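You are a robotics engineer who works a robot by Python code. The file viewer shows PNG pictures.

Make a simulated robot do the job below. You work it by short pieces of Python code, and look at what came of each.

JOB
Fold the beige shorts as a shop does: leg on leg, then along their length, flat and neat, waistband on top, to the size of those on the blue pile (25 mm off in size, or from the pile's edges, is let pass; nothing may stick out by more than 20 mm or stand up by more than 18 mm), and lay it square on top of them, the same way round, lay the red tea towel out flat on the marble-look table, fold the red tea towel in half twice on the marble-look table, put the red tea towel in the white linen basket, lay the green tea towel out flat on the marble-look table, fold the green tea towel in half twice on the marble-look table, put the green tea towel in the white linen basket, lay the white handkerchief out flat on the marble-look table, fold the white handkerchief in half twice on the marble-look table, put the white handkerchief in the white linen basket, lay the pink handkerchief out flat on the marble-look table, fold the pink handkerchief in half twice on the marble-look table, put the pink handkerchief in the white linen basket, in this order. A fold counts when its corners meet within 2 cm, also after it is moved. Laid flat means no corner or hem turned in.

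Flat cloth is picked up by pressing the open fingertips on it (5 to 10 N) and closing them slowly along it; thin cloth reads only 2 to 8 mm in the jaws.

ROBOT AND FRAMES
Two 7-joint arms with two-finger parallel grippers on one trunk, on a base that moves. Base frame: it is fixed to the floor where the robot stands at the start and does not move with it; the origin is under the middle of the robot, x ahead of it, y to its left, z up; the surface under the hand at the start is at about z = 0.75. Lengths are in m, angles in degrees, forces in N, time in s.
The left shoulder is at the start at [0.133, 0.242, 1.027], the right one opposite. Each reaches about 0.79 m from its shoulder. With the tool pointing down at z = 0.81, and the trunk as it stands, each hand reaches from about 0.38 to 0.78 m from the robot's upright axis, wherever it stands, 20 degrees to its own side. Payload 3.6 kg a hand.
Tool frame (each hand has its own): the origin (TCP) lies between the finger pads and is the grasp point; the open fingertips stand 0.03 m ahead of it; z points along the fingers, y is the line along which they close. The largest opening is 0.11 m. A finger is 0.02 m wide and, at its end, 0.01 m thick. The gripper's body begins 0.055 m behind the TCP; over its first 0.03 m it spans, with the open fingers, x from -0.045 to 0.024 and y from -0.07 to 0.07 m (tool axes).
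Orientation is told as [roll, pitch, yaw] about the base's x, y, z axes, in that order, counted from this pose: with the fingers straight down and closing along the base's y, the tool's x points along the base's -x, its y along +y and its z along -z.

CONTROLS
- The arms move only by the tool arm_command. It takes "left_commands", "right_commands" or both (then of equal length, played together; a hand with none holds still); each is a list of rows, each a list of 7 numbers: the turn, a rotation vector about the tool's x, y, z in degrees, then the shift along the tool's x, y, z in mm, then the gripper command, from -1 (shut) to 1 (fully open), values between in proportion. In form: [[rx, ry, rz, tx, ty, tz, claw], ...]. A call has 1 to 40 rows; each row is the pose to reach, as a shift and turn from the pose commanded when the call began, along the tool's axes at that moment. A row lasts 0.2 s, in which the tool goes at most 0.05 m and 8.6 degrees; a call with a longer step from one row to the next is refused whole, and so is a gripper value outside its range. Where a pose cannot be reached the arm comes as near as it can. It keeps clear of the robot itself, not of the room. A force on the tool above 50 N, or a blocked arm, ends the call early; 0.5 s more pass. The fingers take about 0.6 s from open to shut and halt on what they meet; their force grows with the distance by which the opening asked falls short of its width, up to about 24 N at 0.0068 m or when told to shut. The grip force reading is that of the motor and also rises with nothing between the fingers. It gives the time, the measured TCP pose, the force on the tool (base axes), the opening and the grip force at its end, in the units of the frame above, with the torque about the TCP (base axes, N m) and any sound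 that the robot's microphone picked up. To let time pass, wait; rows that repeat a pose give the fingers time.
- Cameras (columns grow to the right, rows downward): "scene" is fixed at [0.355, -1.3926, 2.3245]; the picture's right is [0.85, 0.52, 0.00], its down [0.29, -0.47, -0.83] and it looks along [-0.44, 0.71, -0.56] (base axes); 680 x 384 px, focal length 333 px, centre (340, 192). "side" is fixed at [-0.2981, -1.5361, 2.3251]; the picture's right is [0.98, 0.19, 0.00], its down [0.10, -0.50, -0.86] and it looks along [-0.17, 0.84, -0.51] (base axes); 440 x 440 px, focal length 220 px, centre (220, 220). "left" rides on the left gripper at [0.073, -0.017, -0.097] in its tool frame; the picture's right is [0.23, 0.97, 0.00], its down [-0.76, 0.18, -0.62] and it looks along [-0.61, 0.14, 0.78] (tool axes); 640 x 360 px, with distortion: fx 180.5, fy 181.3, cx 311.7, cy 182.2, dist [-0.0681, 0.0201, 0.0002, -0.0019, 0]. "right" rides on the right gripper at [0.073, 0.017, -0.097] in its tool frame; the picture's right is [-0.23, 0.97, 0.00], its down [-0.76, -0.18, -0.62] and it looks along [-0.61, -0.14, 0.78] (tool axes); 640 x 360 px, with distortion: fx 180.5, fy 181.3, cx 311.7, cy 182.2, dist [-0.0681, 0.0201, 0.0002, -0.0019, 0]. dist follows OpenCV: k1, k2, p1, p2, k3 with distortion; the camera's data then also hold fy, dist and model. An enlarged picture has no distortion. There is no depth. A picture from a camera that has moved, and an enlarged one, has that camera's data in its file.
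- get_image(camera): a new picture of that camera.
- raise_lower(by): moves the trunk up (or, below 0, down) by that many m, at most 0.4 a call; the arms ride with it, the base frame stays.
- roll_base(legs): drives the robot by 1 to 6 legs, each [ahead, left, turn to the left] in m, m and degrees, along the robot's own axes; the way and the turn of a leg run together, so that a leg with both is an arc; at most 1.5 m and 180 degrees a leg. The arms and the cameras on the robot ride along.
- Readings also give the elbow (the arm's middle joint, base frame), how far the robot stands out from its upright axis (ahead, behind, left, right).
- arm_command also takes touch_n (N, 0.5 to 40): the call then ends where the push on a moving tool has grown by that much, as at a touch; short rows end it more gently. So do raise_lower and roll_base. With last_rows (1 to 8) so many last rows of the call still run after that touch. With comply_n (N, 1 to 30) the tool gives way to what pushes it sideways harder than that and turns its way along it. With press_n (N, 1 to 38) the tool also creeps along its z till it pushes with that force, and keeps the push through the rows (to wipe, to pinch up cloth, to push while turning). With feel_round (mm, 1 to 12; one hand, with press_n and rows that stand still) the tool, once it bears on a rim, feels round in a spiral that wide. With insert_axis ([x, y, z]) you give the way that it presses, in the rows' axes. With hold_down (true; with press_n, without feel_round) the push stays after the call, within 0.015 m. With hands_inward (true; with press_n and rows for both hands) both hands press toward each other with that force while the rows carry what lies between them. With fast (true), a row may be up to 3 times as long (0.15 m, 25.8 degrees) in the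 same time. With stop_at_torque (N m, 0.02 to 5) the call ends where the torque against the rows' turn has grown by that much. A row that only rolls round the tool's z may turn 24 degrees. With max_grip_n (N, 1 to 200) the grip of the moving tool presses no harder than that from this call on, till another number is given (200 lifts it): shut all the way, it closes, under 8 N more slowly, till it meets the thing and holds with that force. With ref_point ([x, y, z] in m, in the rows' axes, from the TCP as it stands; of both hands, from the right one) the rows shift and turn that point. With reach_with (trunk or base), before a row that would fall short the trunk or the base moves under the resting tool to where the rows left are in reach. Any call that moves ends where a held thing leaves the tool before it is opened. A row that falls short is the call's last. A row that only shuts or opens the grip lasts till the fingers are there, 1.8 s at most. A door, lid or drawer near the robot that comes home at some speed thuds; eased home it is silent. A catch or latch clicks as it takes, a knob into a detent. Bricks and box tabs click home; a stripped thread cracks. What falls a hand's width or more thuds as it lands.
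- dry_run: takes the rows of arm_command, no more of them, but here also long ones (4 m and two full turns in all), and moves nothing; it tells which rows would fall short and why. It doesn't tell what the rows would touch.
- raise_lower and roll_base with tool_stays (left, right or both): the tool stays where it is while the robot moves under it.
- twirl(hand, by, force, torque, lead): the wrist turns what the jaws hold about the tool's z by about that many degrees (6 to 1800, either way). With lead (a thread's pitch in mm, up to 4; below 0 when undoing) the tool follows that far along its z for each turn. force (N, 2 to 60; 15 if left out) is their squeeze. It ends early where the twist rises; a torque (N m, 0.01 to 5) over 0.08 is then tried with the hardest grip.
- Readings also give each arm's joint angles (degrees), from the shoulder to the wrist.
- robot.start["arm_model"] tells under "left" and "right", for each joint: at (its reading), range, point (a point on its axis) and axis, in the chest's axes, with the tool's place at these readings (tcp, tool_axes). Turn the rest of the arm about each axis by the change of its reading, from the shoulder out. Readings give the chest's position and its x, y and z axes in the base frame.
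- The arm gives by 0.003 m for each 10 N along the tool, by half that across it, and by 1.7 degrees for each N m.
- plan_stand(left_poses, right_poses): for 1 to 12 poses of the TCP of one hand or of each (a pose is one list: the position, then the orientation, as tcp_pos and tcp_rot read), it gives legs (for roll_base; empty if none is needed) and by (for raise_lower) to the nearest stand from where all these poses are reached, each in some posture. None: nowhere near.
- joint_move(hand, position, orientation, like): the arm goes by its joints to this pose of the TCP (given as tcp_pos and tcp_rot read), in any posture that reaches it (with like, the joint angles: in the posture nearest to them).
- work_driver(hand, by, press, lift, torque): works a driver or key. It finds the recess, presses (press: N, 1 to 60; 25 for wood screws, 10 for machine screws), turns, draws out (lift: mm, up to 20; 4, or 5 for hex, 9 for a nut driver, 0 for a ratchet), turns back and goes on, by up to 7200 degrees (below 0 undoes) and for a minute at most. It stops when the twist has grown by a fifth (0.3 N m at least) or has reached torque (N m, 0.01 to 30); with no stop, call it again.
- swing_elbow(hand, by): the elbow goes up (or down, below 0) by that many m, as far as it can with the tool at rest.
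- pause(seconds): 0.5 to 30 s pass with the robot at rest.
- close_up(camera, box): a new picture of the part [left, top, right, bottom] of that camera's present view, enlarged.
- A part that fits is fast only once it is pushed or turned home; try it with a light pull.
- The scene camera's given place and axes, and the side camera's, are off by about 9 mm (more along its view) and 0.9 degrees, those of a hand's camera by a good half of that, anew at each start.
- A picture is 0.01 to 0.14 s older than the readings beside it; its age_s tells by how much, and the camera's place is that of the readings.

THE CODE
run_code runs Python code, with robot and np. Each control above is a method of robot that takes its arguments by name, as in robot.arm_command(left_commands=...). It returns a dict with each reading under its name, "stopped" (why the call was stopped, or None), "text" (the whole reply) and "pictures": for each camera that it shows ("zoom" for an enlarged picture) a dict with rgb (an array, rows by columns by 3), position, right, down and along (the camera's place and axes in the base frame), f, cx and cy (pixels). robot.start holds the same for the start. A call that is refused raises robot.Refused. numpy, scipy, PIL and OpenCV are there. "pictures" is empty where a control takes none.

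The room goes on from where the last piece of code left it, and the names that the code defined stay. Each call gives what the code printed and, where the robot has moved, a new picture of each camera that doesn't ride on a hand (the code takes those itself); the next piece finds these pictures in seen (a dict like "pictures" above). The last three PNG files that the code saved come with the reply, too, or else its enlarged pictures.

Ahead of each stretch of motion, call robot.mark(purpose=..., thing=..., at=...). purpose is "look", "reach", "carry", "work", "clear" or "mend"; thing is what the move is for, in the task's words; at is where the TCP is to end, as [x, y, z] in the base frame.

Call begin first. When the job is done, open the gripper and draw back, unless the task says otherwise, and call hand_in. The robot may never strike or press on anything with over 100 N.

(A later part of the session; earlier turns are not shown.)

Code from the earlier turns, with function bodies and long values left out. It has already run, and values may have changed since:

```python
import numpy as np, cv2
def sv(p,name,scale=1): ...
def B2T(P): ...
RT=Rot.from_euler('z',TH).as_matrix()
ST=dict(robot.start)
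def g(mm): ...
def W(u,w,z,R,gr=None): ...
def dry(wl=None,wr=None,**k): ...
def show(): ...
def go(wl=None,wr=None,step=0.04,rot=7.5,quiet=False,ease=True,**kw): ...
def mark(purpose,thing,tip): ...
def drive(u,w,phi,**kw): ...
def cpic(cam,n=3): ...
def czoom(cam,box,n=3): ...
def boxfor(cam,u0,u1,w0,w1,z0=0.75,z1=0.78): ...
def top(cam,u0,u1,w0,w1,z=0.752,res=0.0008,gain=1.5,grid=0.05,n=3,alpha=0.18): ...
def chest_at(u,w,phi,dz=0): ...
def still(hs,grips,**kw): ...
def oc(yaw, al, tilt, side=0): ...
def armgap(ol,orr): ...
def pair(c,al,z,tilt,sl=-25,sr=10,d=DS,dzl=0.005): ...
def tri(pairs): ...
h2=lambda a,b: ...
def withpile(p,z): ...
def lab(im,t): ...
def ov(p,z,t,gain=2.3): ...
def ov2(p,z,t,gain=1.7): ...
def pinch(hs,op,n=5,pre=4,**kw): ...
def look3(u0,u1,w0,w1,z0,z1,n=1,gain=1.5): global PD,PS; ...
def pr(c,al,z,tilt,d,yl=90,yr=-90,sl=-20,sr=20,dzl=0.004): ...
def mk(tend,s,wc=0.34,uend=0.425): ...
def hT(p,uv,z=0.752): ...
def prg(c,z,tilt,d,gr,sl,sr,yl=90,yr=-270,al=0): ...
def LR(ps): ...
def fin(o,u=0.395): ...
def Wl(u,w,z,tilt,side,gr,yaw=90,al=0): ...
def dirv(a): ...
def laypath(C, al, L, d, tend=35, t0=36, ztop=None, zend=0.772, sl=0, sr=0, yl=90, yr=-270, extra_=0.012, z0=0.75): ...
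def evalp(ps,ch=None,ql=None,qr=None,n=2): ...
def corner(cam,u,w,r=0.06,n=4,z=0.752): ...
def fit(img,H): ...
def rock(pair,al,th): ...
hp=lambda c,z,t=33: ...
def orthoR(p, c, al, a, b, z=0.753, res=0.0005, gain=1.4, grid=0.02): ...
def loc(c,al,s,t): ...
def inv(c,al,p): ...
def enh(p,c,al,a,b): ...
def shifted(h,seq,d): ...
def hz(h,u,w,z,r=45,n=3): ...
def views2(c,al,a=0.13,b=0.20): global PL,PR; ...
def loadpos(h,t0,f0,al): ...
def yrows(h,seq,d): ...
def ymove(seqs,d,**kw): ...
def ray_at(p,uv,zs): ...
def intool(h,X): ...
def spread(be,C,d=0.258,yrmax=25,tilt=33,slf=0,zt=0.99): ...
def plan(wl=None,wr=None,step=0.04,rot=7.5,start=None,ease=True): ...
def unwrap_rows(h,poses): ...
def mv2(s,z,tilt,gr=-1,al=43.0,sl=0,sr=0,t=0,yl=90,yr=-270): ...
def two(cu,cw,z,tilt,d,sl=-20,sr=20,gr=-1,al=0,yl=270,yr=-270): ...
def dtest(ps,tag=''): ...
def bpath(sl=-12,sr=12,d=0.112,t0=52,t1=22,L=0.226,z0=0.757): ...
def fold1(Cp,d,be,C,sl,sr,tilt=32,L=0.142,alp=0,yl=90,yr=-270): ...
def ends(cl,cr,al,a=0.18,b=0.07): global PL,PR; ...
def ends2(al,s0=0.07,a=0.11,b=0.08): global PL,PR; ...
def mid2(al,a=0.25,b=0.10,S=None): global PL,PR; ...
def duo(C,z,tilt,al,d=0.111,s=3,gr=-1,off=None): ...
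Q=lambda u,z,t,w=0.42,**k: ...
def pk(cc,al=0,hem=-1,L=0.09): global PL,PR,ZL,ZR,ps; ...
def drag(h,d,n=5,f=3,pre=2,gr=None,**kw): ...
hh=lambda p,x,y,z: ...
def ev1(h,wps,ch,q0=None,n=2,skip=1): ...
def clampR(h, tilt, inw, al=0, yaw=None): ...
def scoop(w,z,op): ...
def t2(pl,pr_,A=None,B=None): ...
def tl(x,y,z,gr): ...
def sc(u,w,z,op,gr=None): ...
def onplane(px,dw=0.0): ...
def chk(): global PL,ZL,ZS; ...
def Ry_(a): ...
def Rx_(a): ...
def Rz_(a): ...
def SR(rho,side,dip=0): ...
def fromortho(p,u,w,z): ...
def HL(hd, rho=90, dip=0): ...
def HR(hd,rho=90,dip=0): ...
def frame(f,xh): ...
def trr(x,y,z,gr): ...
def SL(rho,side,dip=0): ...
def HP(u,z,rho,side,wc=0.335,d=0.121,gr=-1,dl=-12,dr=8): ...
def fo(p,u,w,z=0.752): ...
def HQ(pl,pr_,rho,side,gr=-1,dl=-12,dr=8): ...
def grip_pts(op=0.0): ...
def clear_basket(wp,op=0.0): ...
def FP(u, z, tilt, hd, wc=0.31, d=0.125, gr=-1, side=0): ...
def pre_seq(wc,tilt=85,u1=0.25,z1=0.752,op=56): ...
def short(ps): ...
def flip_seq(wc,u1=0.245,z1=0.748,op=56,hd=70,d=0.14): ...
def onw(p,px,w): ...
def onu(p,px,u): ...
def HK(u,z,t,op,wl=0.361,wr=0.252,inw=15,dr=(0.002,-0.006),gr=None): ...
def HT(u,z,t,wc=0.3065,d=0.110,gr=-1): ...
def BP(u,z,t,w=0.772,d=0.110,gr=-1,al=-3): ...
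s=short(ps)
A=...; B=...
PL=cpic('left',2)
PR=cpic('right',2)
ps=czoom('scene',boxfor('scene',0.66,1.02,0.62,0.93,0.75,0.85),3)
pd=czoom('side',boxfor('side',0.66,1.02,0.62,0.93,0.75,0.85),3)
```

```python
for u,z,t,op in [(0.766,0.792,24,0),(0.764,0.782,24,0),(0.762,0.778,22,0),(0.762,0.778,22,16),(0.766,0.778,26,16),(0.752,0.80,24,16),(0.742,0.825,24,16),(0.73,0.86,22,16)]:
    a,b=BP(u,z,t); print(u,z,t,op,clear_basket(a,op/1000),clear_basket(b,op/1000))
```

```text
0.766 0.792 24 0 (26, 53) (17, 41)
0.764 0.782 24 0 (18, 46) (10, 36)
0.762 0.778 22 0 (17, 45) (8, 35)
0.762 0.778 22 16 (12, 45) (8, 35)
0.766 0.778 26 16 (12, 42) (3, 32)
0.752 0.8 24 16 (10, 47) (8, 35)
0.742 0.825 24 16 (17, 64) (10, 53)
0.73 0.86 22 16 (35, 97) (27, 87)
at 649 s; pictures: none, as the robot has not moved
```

```python
ps_=[BP(0.767,0.786,24)]
out=[BP(0.759,0.803,24,gr=g(15)),BP(0.749,0.828,23,gr=g(15)),BP(0.738,0.865,20,gr=g(15)),BP(0.735,0.90,14,gr=g(15),d=0.125)]
for p in ps_+out: print(clear_basket(p[0],0.015),clear_basket(p[1],0.015))
print(short(ps_+out)[:2])
mark('carry','red tea towel',(0.767,0.777,0.786))
r=go(*LR(ps_),step=0.01,quiet=True)
mark('clear','red tea towel',(0.735,0.777,0.90))
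r=still(['left','right'],[g(15)])
r=go(*LR(out),step=0.02)
PL=cpic('left',2); PR=cpic('right',2)
sv(np.clip(np.vstack([PL['rgb'],PR['rgb']])*1.5,0,255),'a.png',1.5)
ps=czoom('scene',boxfor('scene',0.66,1.02,0.62,0.93,0.75,0.85),3); sv(np.clip(ps['rgb']*1.5,0,255),'b.png',2)
```

```text
(18, 51) (11, 40)
(18, 54) (16, 42)
(23, 71) (18, 60)
(42, 108) (35, 98)
(77, 127) (69, 116)
(5, '--')
  >> left joints allow a turn about the tool's z of: [140.0, -200.0] | right joints allow a turn about the tool's z of: [170.0, -170.0]
  >> left_mean force: [-0.24, 0.92, -0.67] | right_mean force: [-0.17, 0.07, -0.78] | left joints allow a turn about the tool's z of: [140.0, -200.0] | right joints allow a turn about the tool's z of: [170.0, -170.0]
  >> left joints allow a turn about the tool's z of: [180.0, -220.0] | right joints allow a turn about the tool's z of: [170.0, -180.0]
left tip [0.7365 0.8414 0.9063] rot [14.7, -14.5, -76.9] F [-0.3, 0.7, -0.4] w 0.0151 gf 0.1 elb [0.468 1.064 1.016] q [103.6, 29.0, -65.5, 78.1, 119.0, -110.0, -16.1]
right tip [0.7318 0.7166 0.8986] rot [-14.5, -14.6, 110.5] F [0.1, 0.1, -1.1] w 0.0153 gf 0.0 elb [0.535 0.423 1.026] q [106.4, 11.1, -71.6, 74.2, 109.4, -106.0, 9.4]
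t 656.8 base [0.073 0.667] 3.8 chest [0.188 0.676 1.034] stopped None
at 657 s; pictures: scene, side, a.png, b.png
```

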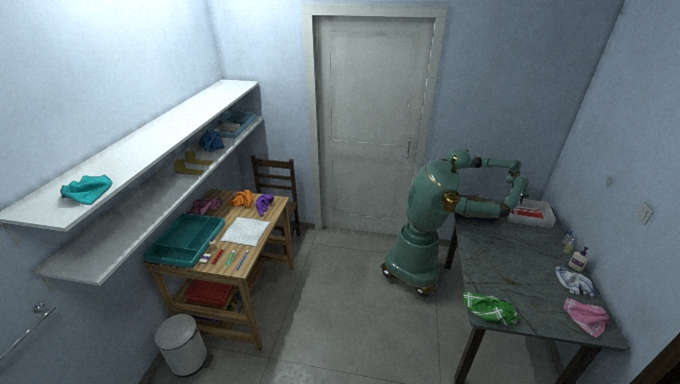

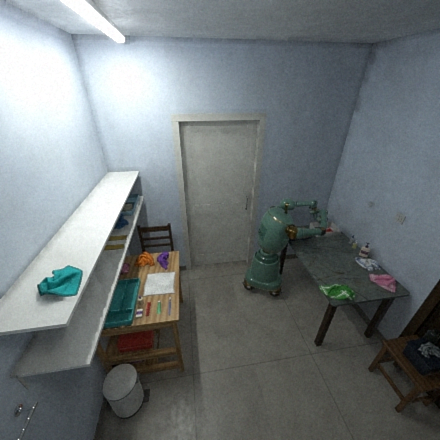

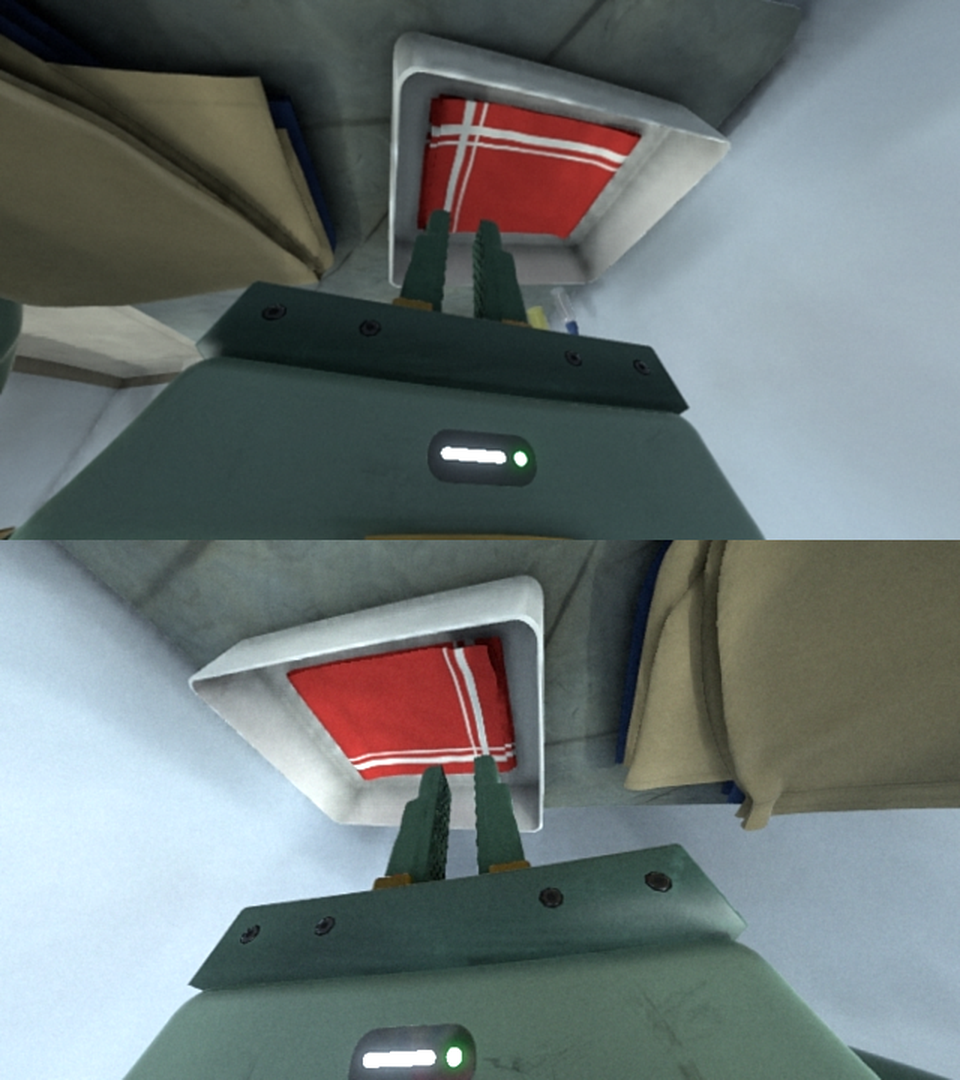

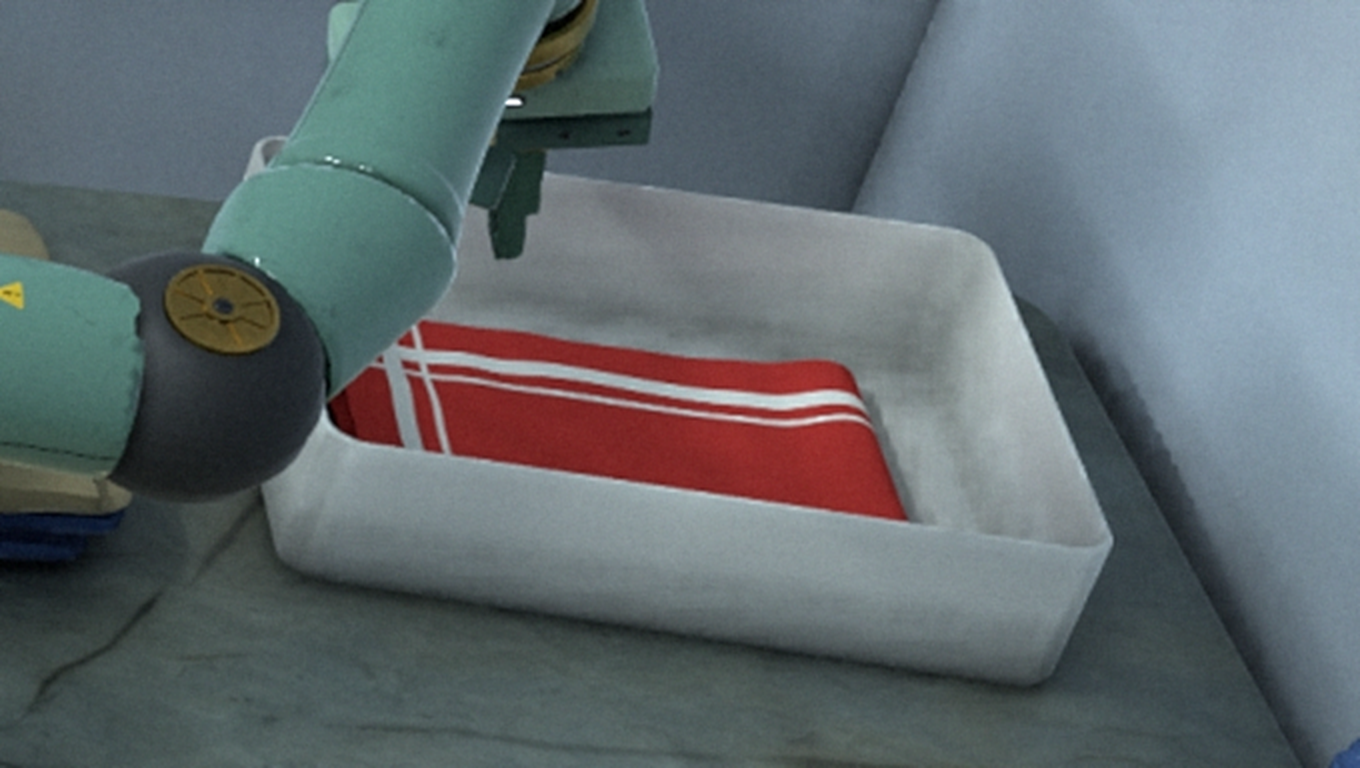

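```python
ZL=hz('left',0.725,0.85,0.765,r=30); ZR=hz('right',0.725,0.85,0.765,r=25)
sv(np.clip(np.vstack([ZL['rgb'],ZR['rgb']])*2.0,0,255),'a.png',1.5)
ZL2=hz('left',0.725,0.70,0.765,r=25); ZR2=hz('right',0.725,0.70,0.765,r=30)
sv(np.clip(np.vstack([ZL2['rgb'],ZR2['rgb']])*2.0,0,255),'b.png',1.5)
cc=np.array([0.835,0.775])
sv(np.hstack([orthoR(PL,cc,0,0.15,0.11,z=0.768,res=0.0004),orthoR(PR,cc,0,0.15,0.11,z=0.762,res=0.0004)]),'c.png',1.2)
```

```text
at 657 s; pictures: a.png, b.png, c.png
```

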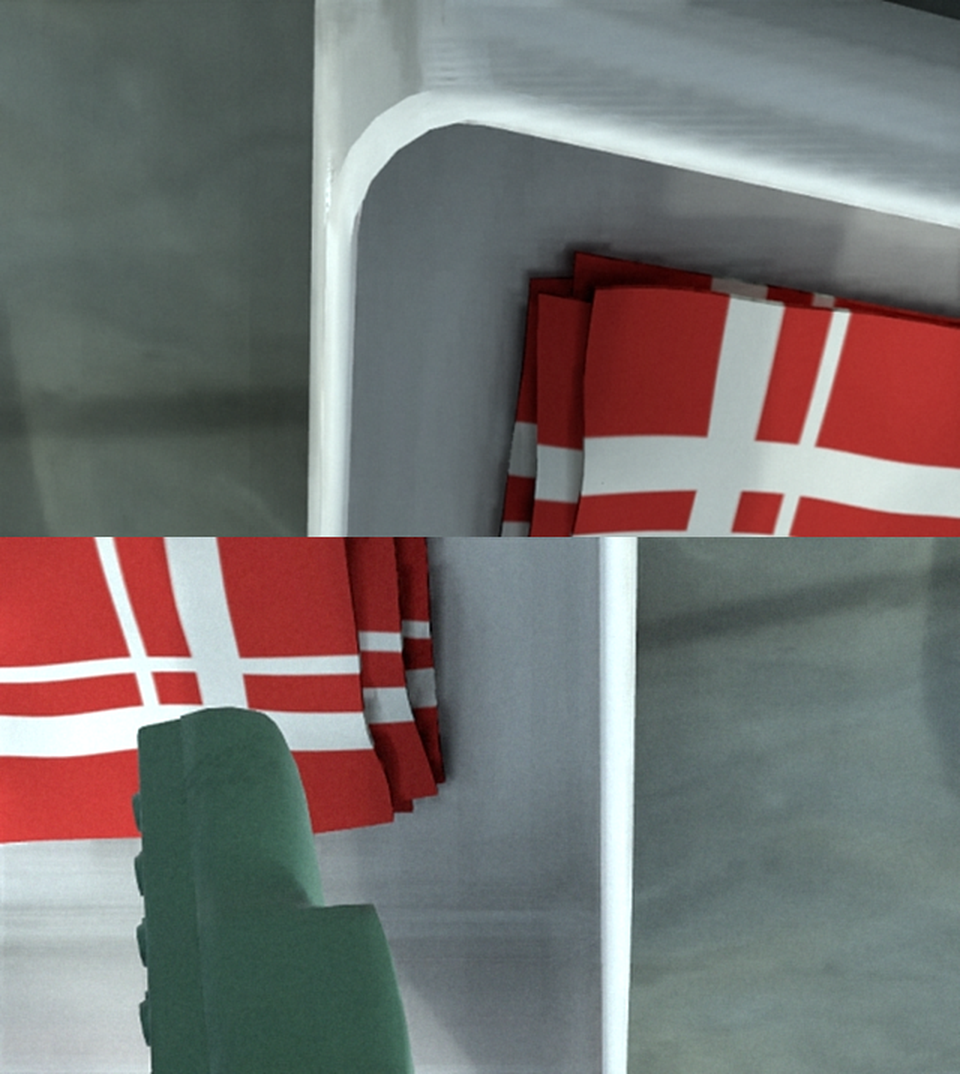

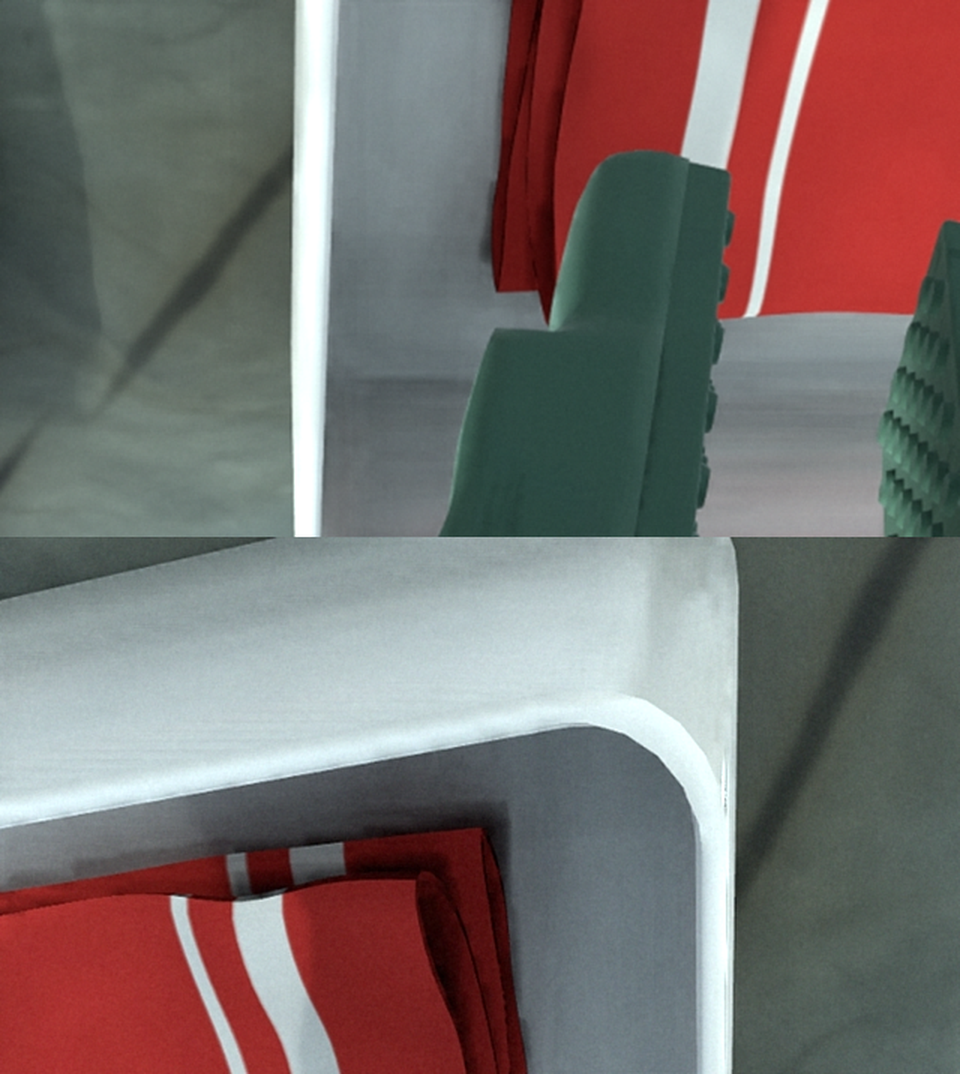

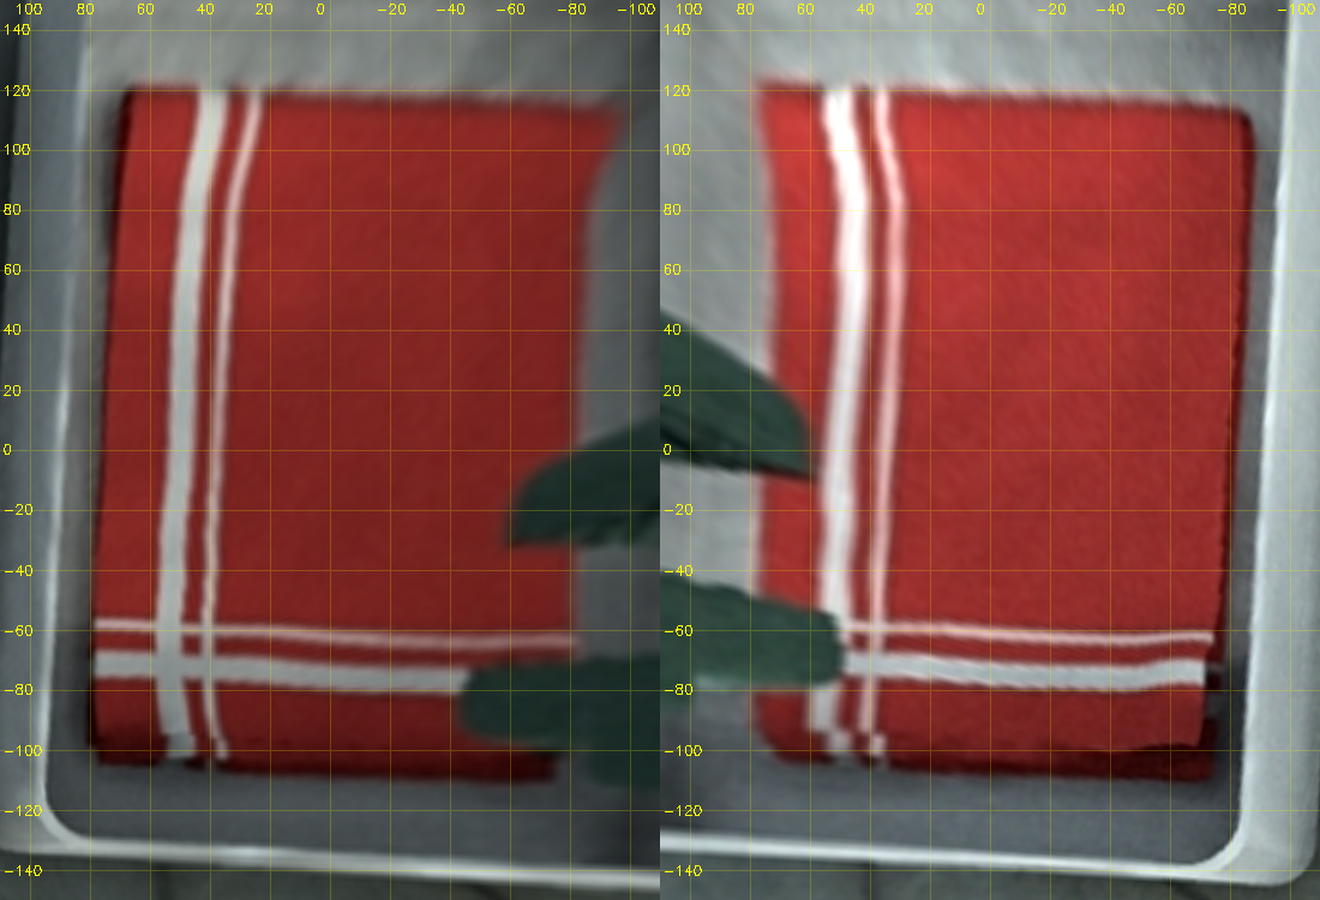

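```python
C4=[]
for a,b in [((595,290),(394,821-537)),((575,252),(413,811-537)),((539,294),(438,795-537)),((530,278),(446,780-537))]:
    X,e=tri([(ZL,(a[0]/1.5,a[1]/1.5)),(ZR,(b[0]/1.5,b[1]/1.5))]); print(X,e); C4.append(X)
C4=np.array(C4); print(np.round(np.linalg.norm(C4[:,None]-C4[None],axis=-1)*1000,1))
print(tri([(ZL2,(496/1.5,292/1.5)),(ZR2,(484/1.5,(828-537)/1.5))]),tri([(ZL2,(552/1.5,330/1.5)),(ZR2,(428/1.5,(871-537)/1.5))]))
sv(top('scene',0.26,0.66,-0.30,0.04,res=0.0005,gain=1.6),'a.png',1.4)
ps=czoom('scene',boxfor('scene',0.28,0.62,-0.27,-0.02,0.74,0.80),4); sv(np.clip(ps['rgb']*1.7,0,255),'b.png',2)
pd=czoom('side',boxfor('side',0.28,0.62,-0.27,-0.02,0.74,0.80),4); sv(np.clip(pd['rgb']*1.7,0,255),'c.png',2)
```

```text
[0.74   0.8506 0.7653] [0.7 0.7]
[0.7374 0.8534 0.7605] [0.6 0.6]
[0.7323 0.848  0.7624] [0.6 0.6]
[0.7313 0.8484 0.7585] [0.6 0.6]
[[ 0.   6.1  8.6 11.3]
 [ 6.1  0.   7.7  8.1]
 [ 8.6  7.7  0.   4. ]
 [11.3  8.1  4.   0. ]]
(array([0.7249, 0.6996, 0.7688]), array([1., 1.])) (array([0.7327, 0.6999, 0.7778]), array([2.1, 2.1]))
at 657 s; pictures: a.png, b.png, c.png
```

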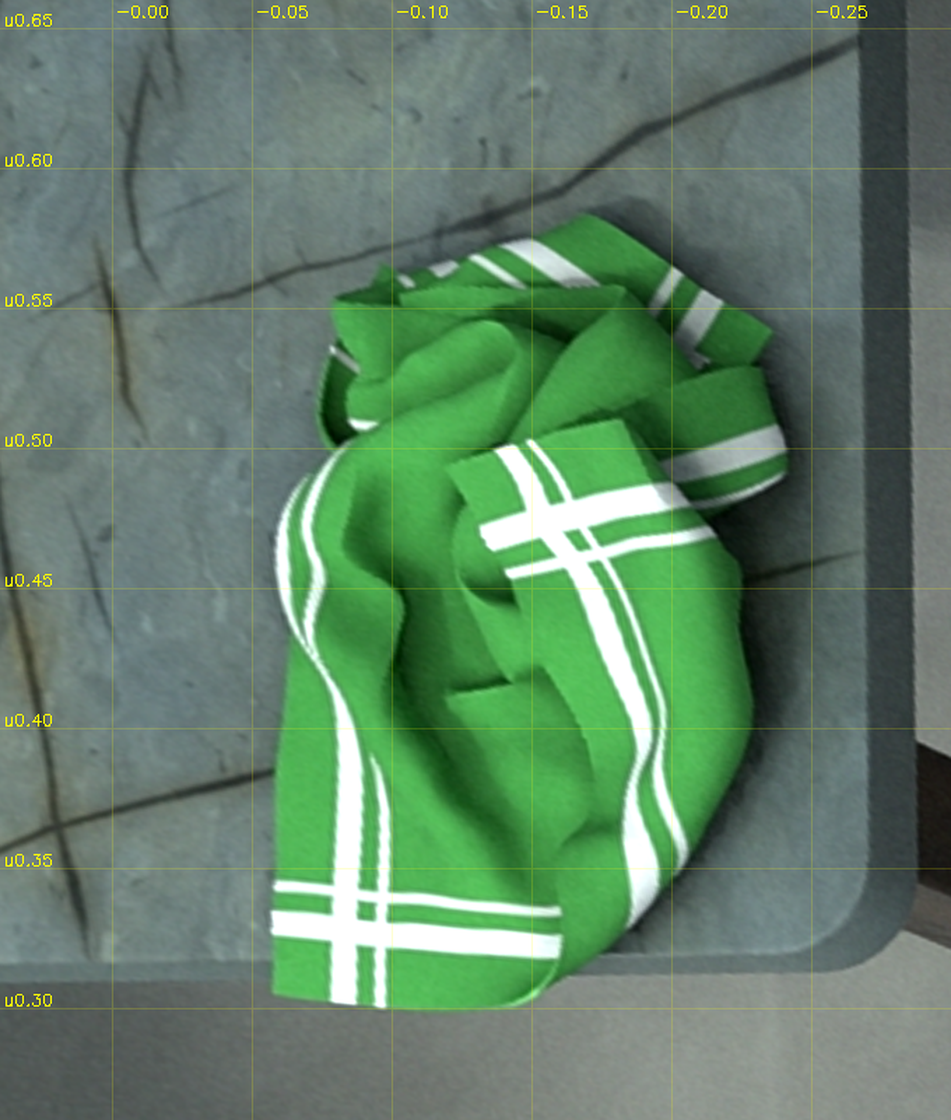

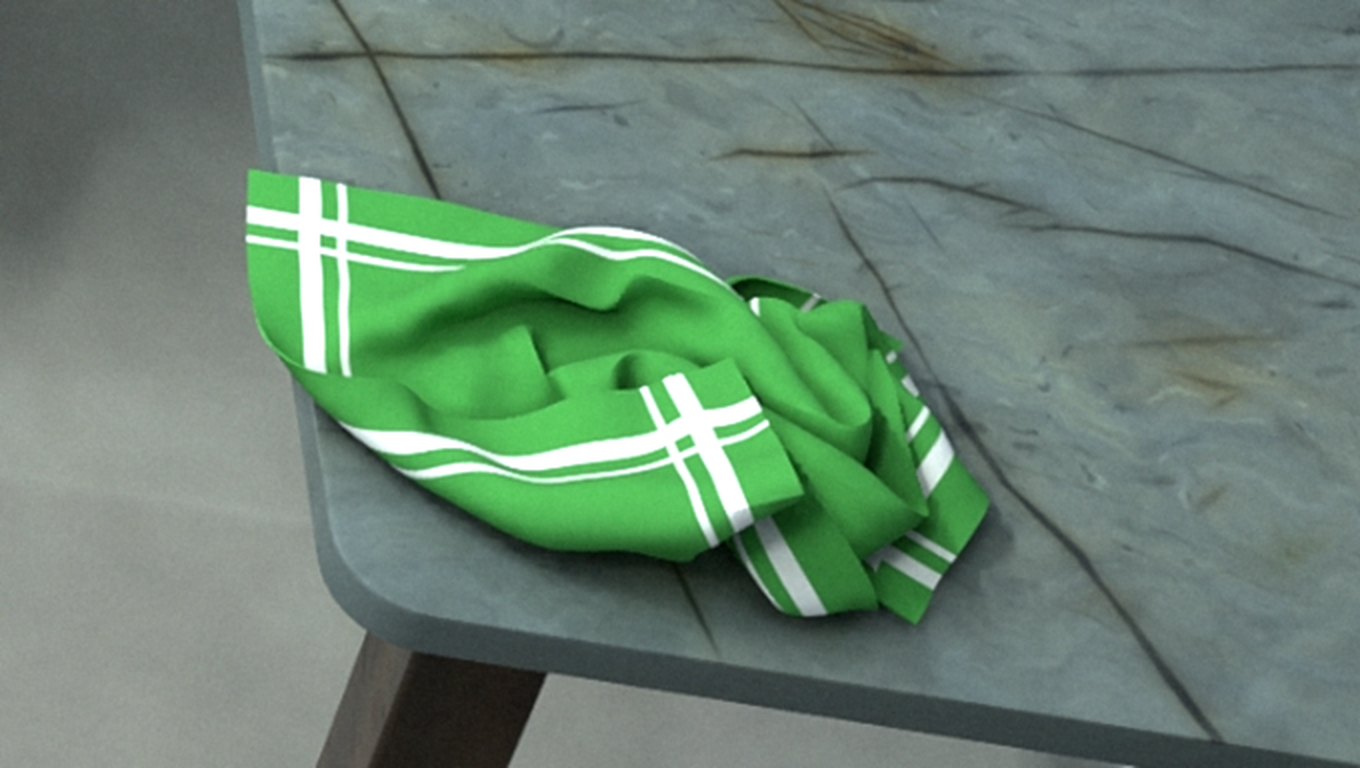

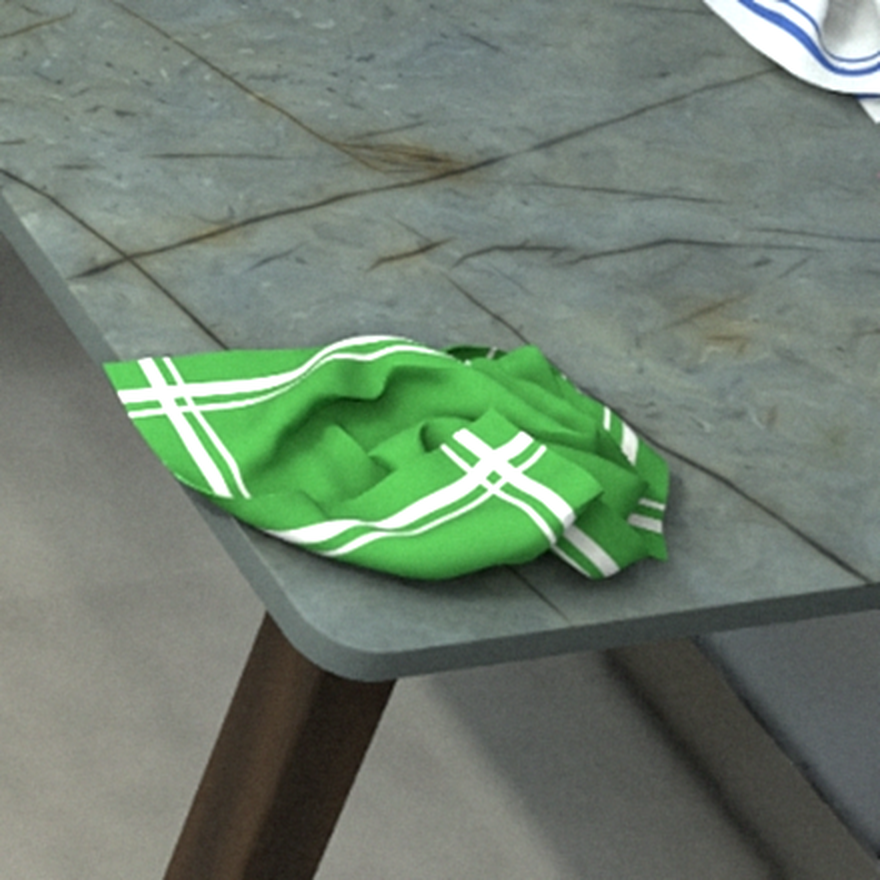

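```python
pts={'A':((249,170),(104,364)),'B':((735,358),(493,408)),'B longhem stripe':((758,405),(527,437)),'B longhem bend':((803,495),(603,489)),'B shorthem stripe':((676,375),(462,431)),'Bcross':((698,430),(492,463)),
'hem stripe low':((315,372),(221,495)),'peak':((527,325),(345,425)),'far corner':((917,624),(667,560)),'far bend':((990,503),(668,462)),'longstripe end':((742,524),(568,521))}
for k,(a,b) in pts.items(): print(k,tri([(ps,h2(*a)),(pd,h2(*b))]))
print(ST['robot stands out'] if 'robot stands out' in ST else [k for k in ST.keys()])
```

```text
A (array([ 0.3063, -0.0565,  0.7499]), array([0.2, 0.2]))
B (array([ 0.4784, -0.1549,  0.7946]), array([0.2, 0.2]))
B longhem stripe (array([ 0.4821, -0.1792,  0.7974]), array([0.3, 0.3]))
B longhem bend (array([ 0.4836, -0.2344,  0.8173]), array([0.5, 0.5]))
B shorthem stripe (array([ 0.4559, -0.1629,  0.7881]), array([0.2, 0.2]))
Bcross (array([ 0.4621, -0.1837,  0.7832]), array([0.6, 0.6]))
hem stripe low (array([ 0.3244, -0.1547,  0.7456]), array([1., 1.]))
peak (array([ 0.4059, -0.1356,  0.771 ]), array([0.5, 0.5]))
far corner (array([ 0.5429, -0.2366,  0.7522]), array([0.1, 0.1]))
far bend (array([ 0.5784, -0.1826,  0.7647]), array([0.3, 0.3]))
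longstripe end (array([ 0.4644, -0.2397,  0.8008]), array([0.6, 0.6]))
['stopped', 'text', 't', 'left_tcp_pos', 'left_tcp_rot', 'left_force', 'left_ft_torque', 'left_grip_width', 'left_gripper_force', 'left_joint angles', 'left_elbow', 'right_tcp_pos', 'right_tcp_rot', 'right_force', 'right_ft_torque', 'right_grip_width', 'right_gripper_force', 'right_joint angles', 'right_elbow', 'trunk travel left (down, up)', 'robot x, y, heading', 'stands out', 'chest position', 'chest axes', 'pictures', 'arm_model', "right joints allow a turn about the tool's z of", "left joints allow a turn about the tool's z of", 'left_mean force', 'right_mean force', 'left hand out of reach, approached as far as the arm can', 'left_still pressing with', 'stopped in row 5 (left hand)', 'right_still pressing with']
at 657 s; pictures: none, as the robot has not moved
```

```python
print(ST['stands out'],ST['trunk travel left (down, up)'])
RBg=lambda t,hd=-90: oc(-90,hd,t)   # right hand at B: fingers toward heading hd, camera on the left of heading (far side)
print(np.round(RT.T@RBg(48),2))
for ub,wb in[(-0.25,0.0),(-0.25,0.08),(-0.2,0.0),(-0.2,0.08),(-0.2,0.15),(-0.15,0.08)]:
    ch=chest_at(ub,wb,0); print(ub,wb)
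    ev1('right',[W(0.47,-0.08,0.88,RBg(35)),W(0.468,-0.17,0.785,RBg(48)),W(0.47,-0.19,0.88,RBg(30)),W(0.42,-0.28,0.95,oc(-270,0,30))],ch)
    ev1('left',[W(0.33,0.1,0.88,oc(270,0,30)),W(0.312,-0.075,0.75,oc(270,-10,60)),W(0.34,-0.03,0.9,oc(270,0,40))],ch)
```

```text
[0.71, 0.32, 0.45, 0.35] [-0.147, 0.616]
[[ 1.    0.    0.  ]
 [ 0.   -0.67 -0.74]
 [-0.    0.74 -0.67]]
-0.25 0.0
   right e0.084/23 marg [47, 2, 54, 1, 61, 31, 56] last q [123, 6, -34, 3, 79, -123, -51] elb [ 0.18 -0.26  1.13]
   left e0.000/0 marg [60, 27, 42, 26, 62, 43, 125] last q [110, 8, -84, 103, 94, -121, 42] elb [0.2  0.26 1.04]
-0.25 0.08
   right e0.011/3 marg [58, 9, 59, 9, 45, 25, 54] last q [107, 57, -67, 92, 106, -105, -25] elb [ 0.07 -0.41  1.03]
   left e0.000/0 marg [60, 13, 44, 37, 62, 38, 128] last q [105, -7, -79, 87, 90, -126, 40] elb [0.19 0.25 1.02]
-0.2 0.0
   right e0.004/1 marg [52, 1, 51, 11, 32, 16, 77] last q [117, 57, -79, 109, 109, -105, -5] elb [ 0.12 -0.49  1.06]
   left e0.000/0 marg [56, 24, 37, 17, 58, 38, 111] last q [114, 8, -87, 113, 101, -126, 55] elb [0.24 0.26 1.06]
-0.2 0.08
   right e0.000/0 marg [52, 23, 46, 39, 30, 14, 85] last q [117, 66, -80, 105, 110, -100, -21] elb [ 0.08 -0.44  1.06]
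   left e0.000/0 marg [55, 12, 43, 27, 57, 28, 114] last q [106, -8, -80, 97, 99, -136, 55] elb [0.24 0.25 1.02]
-0.2 0.15
   right e0.000/0 marg [54, 36, 49, 46, 32, 14, 78] last q [114, 72, -77, 98, 111, -98, -34] elb [ 0.06 -0.38  1.05]
   left e0.001/0 marg [54, 1, 50, 39, 57, 37, 118] last q [113, -20, -86, 79, 95, -122, 47] elb [0.22 0.26 1.05]
-0.15 0.08
   right e0.000/0 marg [50, 32, 39, 27, 18, 14, 99] last q [120, 74, -81, 117, 113, -101, -16] elb [ 0.09 -0.45  1.05]
   left e0.000/0 marg [50, 10, 42, 19, 53, 16, 100] last q [108, -9, -82, 104, 110, -144, 71] elb [0.29 0.24 1.03]
at 657 s; pictures: none, as the robot has not moved
```

```python
mark('reach','green tea towel',(0.47,-0.10,0.85))
drive(-0.2,0.08,0)
wl=[W(0.315,0.03,0.83,oc(270,-10,45),g(44))]; wr=[W(0.472,-0.105,0.85,RBg(42),g(36))]
r=dry(wl,wr)
```

```text
left tip [0.4656 0.1985 0.9065] rot [14.7, -14.5, -81.1] F [-0.4, 0.5, -0.5] w 0.0151 gf 0.1 elb [0.215 0.441 1.016] q [103.6, 29.0, -65.5, 78.2, 118.9, -109.9, -16.1]
right tip [0.4523 0.0742 0.8983] rot [-14.6, -14.6, 106.3] F [0.0, 0.0, -0.8] w 0.0153 gf 0.0 elb [ 0.233 -0.204  1.026] q [106.4, 11.0, -71.6, 74.1, 109.3, -105.9, 9.2]
t 660.7 base [-0.208  0.077] -0.7 chest [-0.093  0.075  1.034] stopped None
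dry 17 rows: every row is in reach
at 661 s; pictures: scene, side
```

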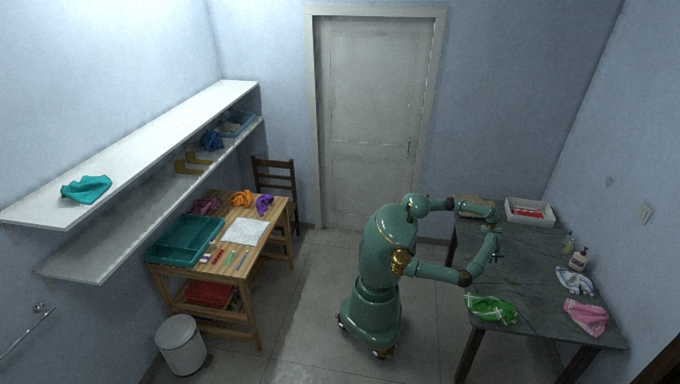

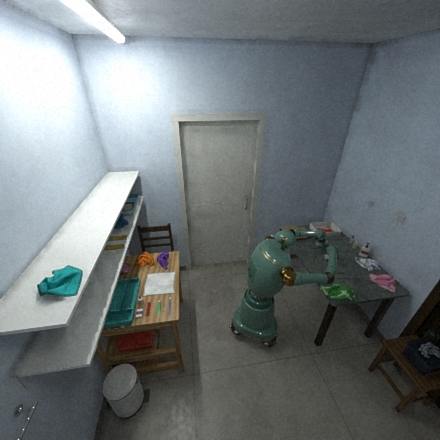

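```python
wl=[W(0.31,0.04,0.82,oc(270,-15,50),g(44))]; wr=[W(0.472,-0.11,0.845,RBg(42),g(36))]
print(evalp([(wl[0],wr[0])],n=4))
r=go(wl,wr)
PL=cpic('left',2); PR=cpic('right',2)
sv(np.clip(np.vstack([PL['rgb'],PR['rgb']])*1.5,0,255),'a.png',1.5)
ZR=hz('right',0.47,-0.17,0.79,r=45); ZL=hz('left',0.47,-0.17,0.79,r=30)
sv(np.clip(np.vstack([ZL['rgb'],ZR['rgb']])*1.6,0,255),'b.png',1.5)
```

```text
l e0.000/0 marg [71, 37, 61, 18, 60, 39, 133] minelbz 0.92 r e0.000/0 marg [60, 11, 54, 15, 39, 15, 87] minelbz 1.02 gap 0.173
  >> left joints allow a turn about the tool's z of: [250.0, -200.0] | right joints allow a turn about the tool's z of: [270.0, -90.0]
left tip [0.3096 0.0396 0.8204] rot [50.0, -0.2, -85.2] F [0.0, 1.0, -1.5] w 0.0431 gf 0.0 elb [0.224 0.362 0.936] q [91.3, 14.4, -89.3, 126.0, 66.3, -122.7, 41.2]
right tip [ 0.4721 -0.11    0.8457] rot [42.3, -0.1, -159.9] F [-0.2, -0.2, -1.4] w 0.0343 gf 0.0 elb [ 0.233 -0.125  1.018] q [106.9, -3.0, -91.0, 37.9, 118.9, -151.9, -83.5]
t 664.5 base [-0.207  0.077] -0.7 chest [-0.093  0.075  1.033] stopped None
at 664 s; pictures: scene, side, a.png, b.png
```

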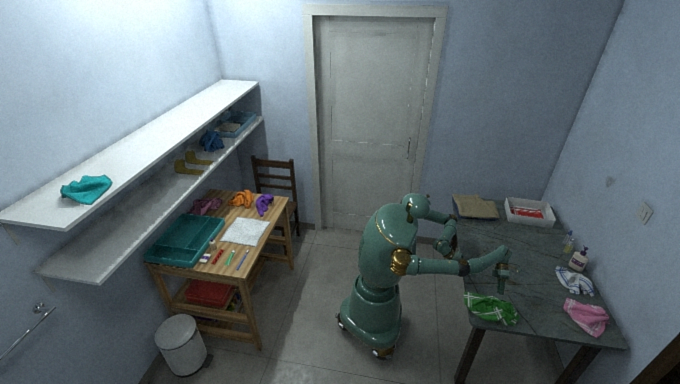

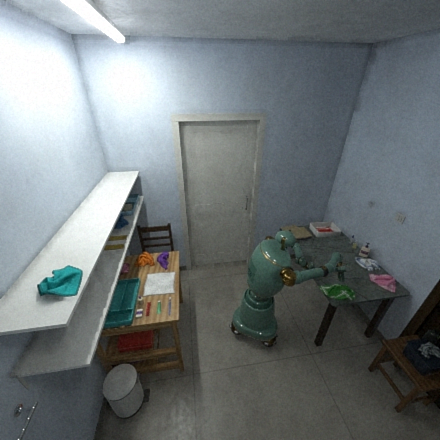

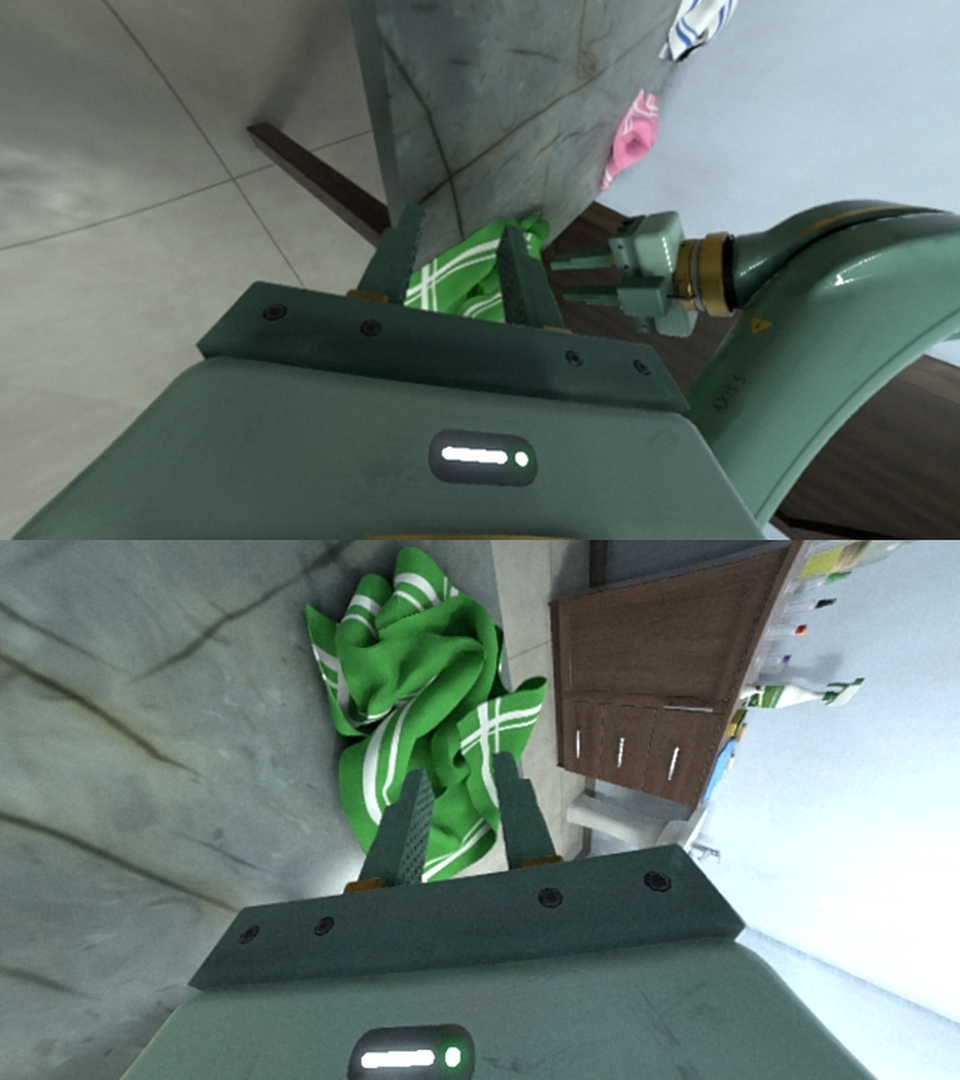

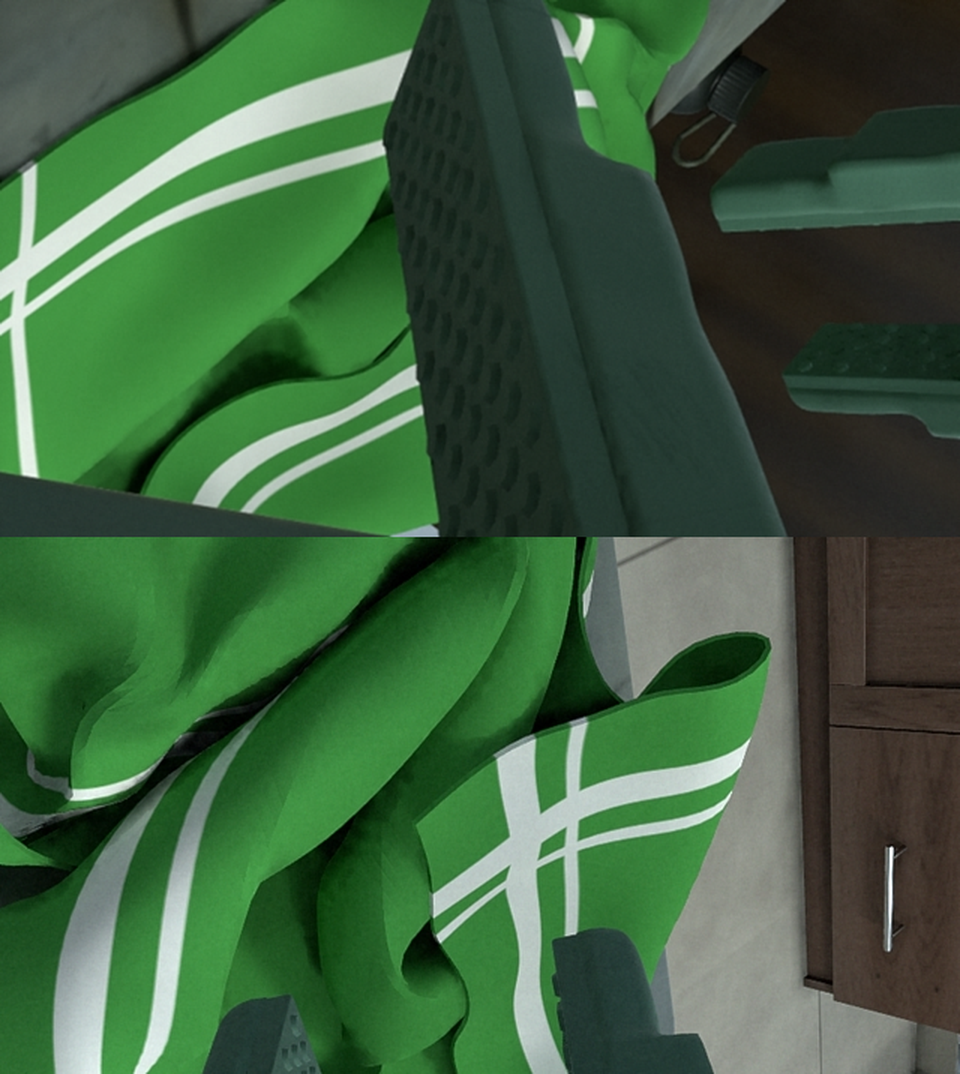

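```python
ZR=hz('right',0.472,-0.165,0.79,r=22)
sv(np.clip(ZR['rgb']*2.2,0,255),'a.png',2)
ps=czoom('scene',boxfor('scene',0.42,0.53,-0.22,-0.11,0.77,0.80),5); sv(np.clip(ps['rgb']*1.9,0,255),'b.png',2)
pd=czoom('side',boxfor('side',0.42,0.53,-0.22,-0.11,0.77,0.80),5); sv(np.clip(pd['rgb']*1.9,0,255),'c.png',2)
print(np.round(B2T(ZR['position']),3),ps['rgb'].shape,pd['rgb'].shape)
```

```text
[ 0.544 -0.039  0.951] (384, 680, 3) (440, 440, 3)
at 664 s; pictures: a.png, b.png, c.png
```

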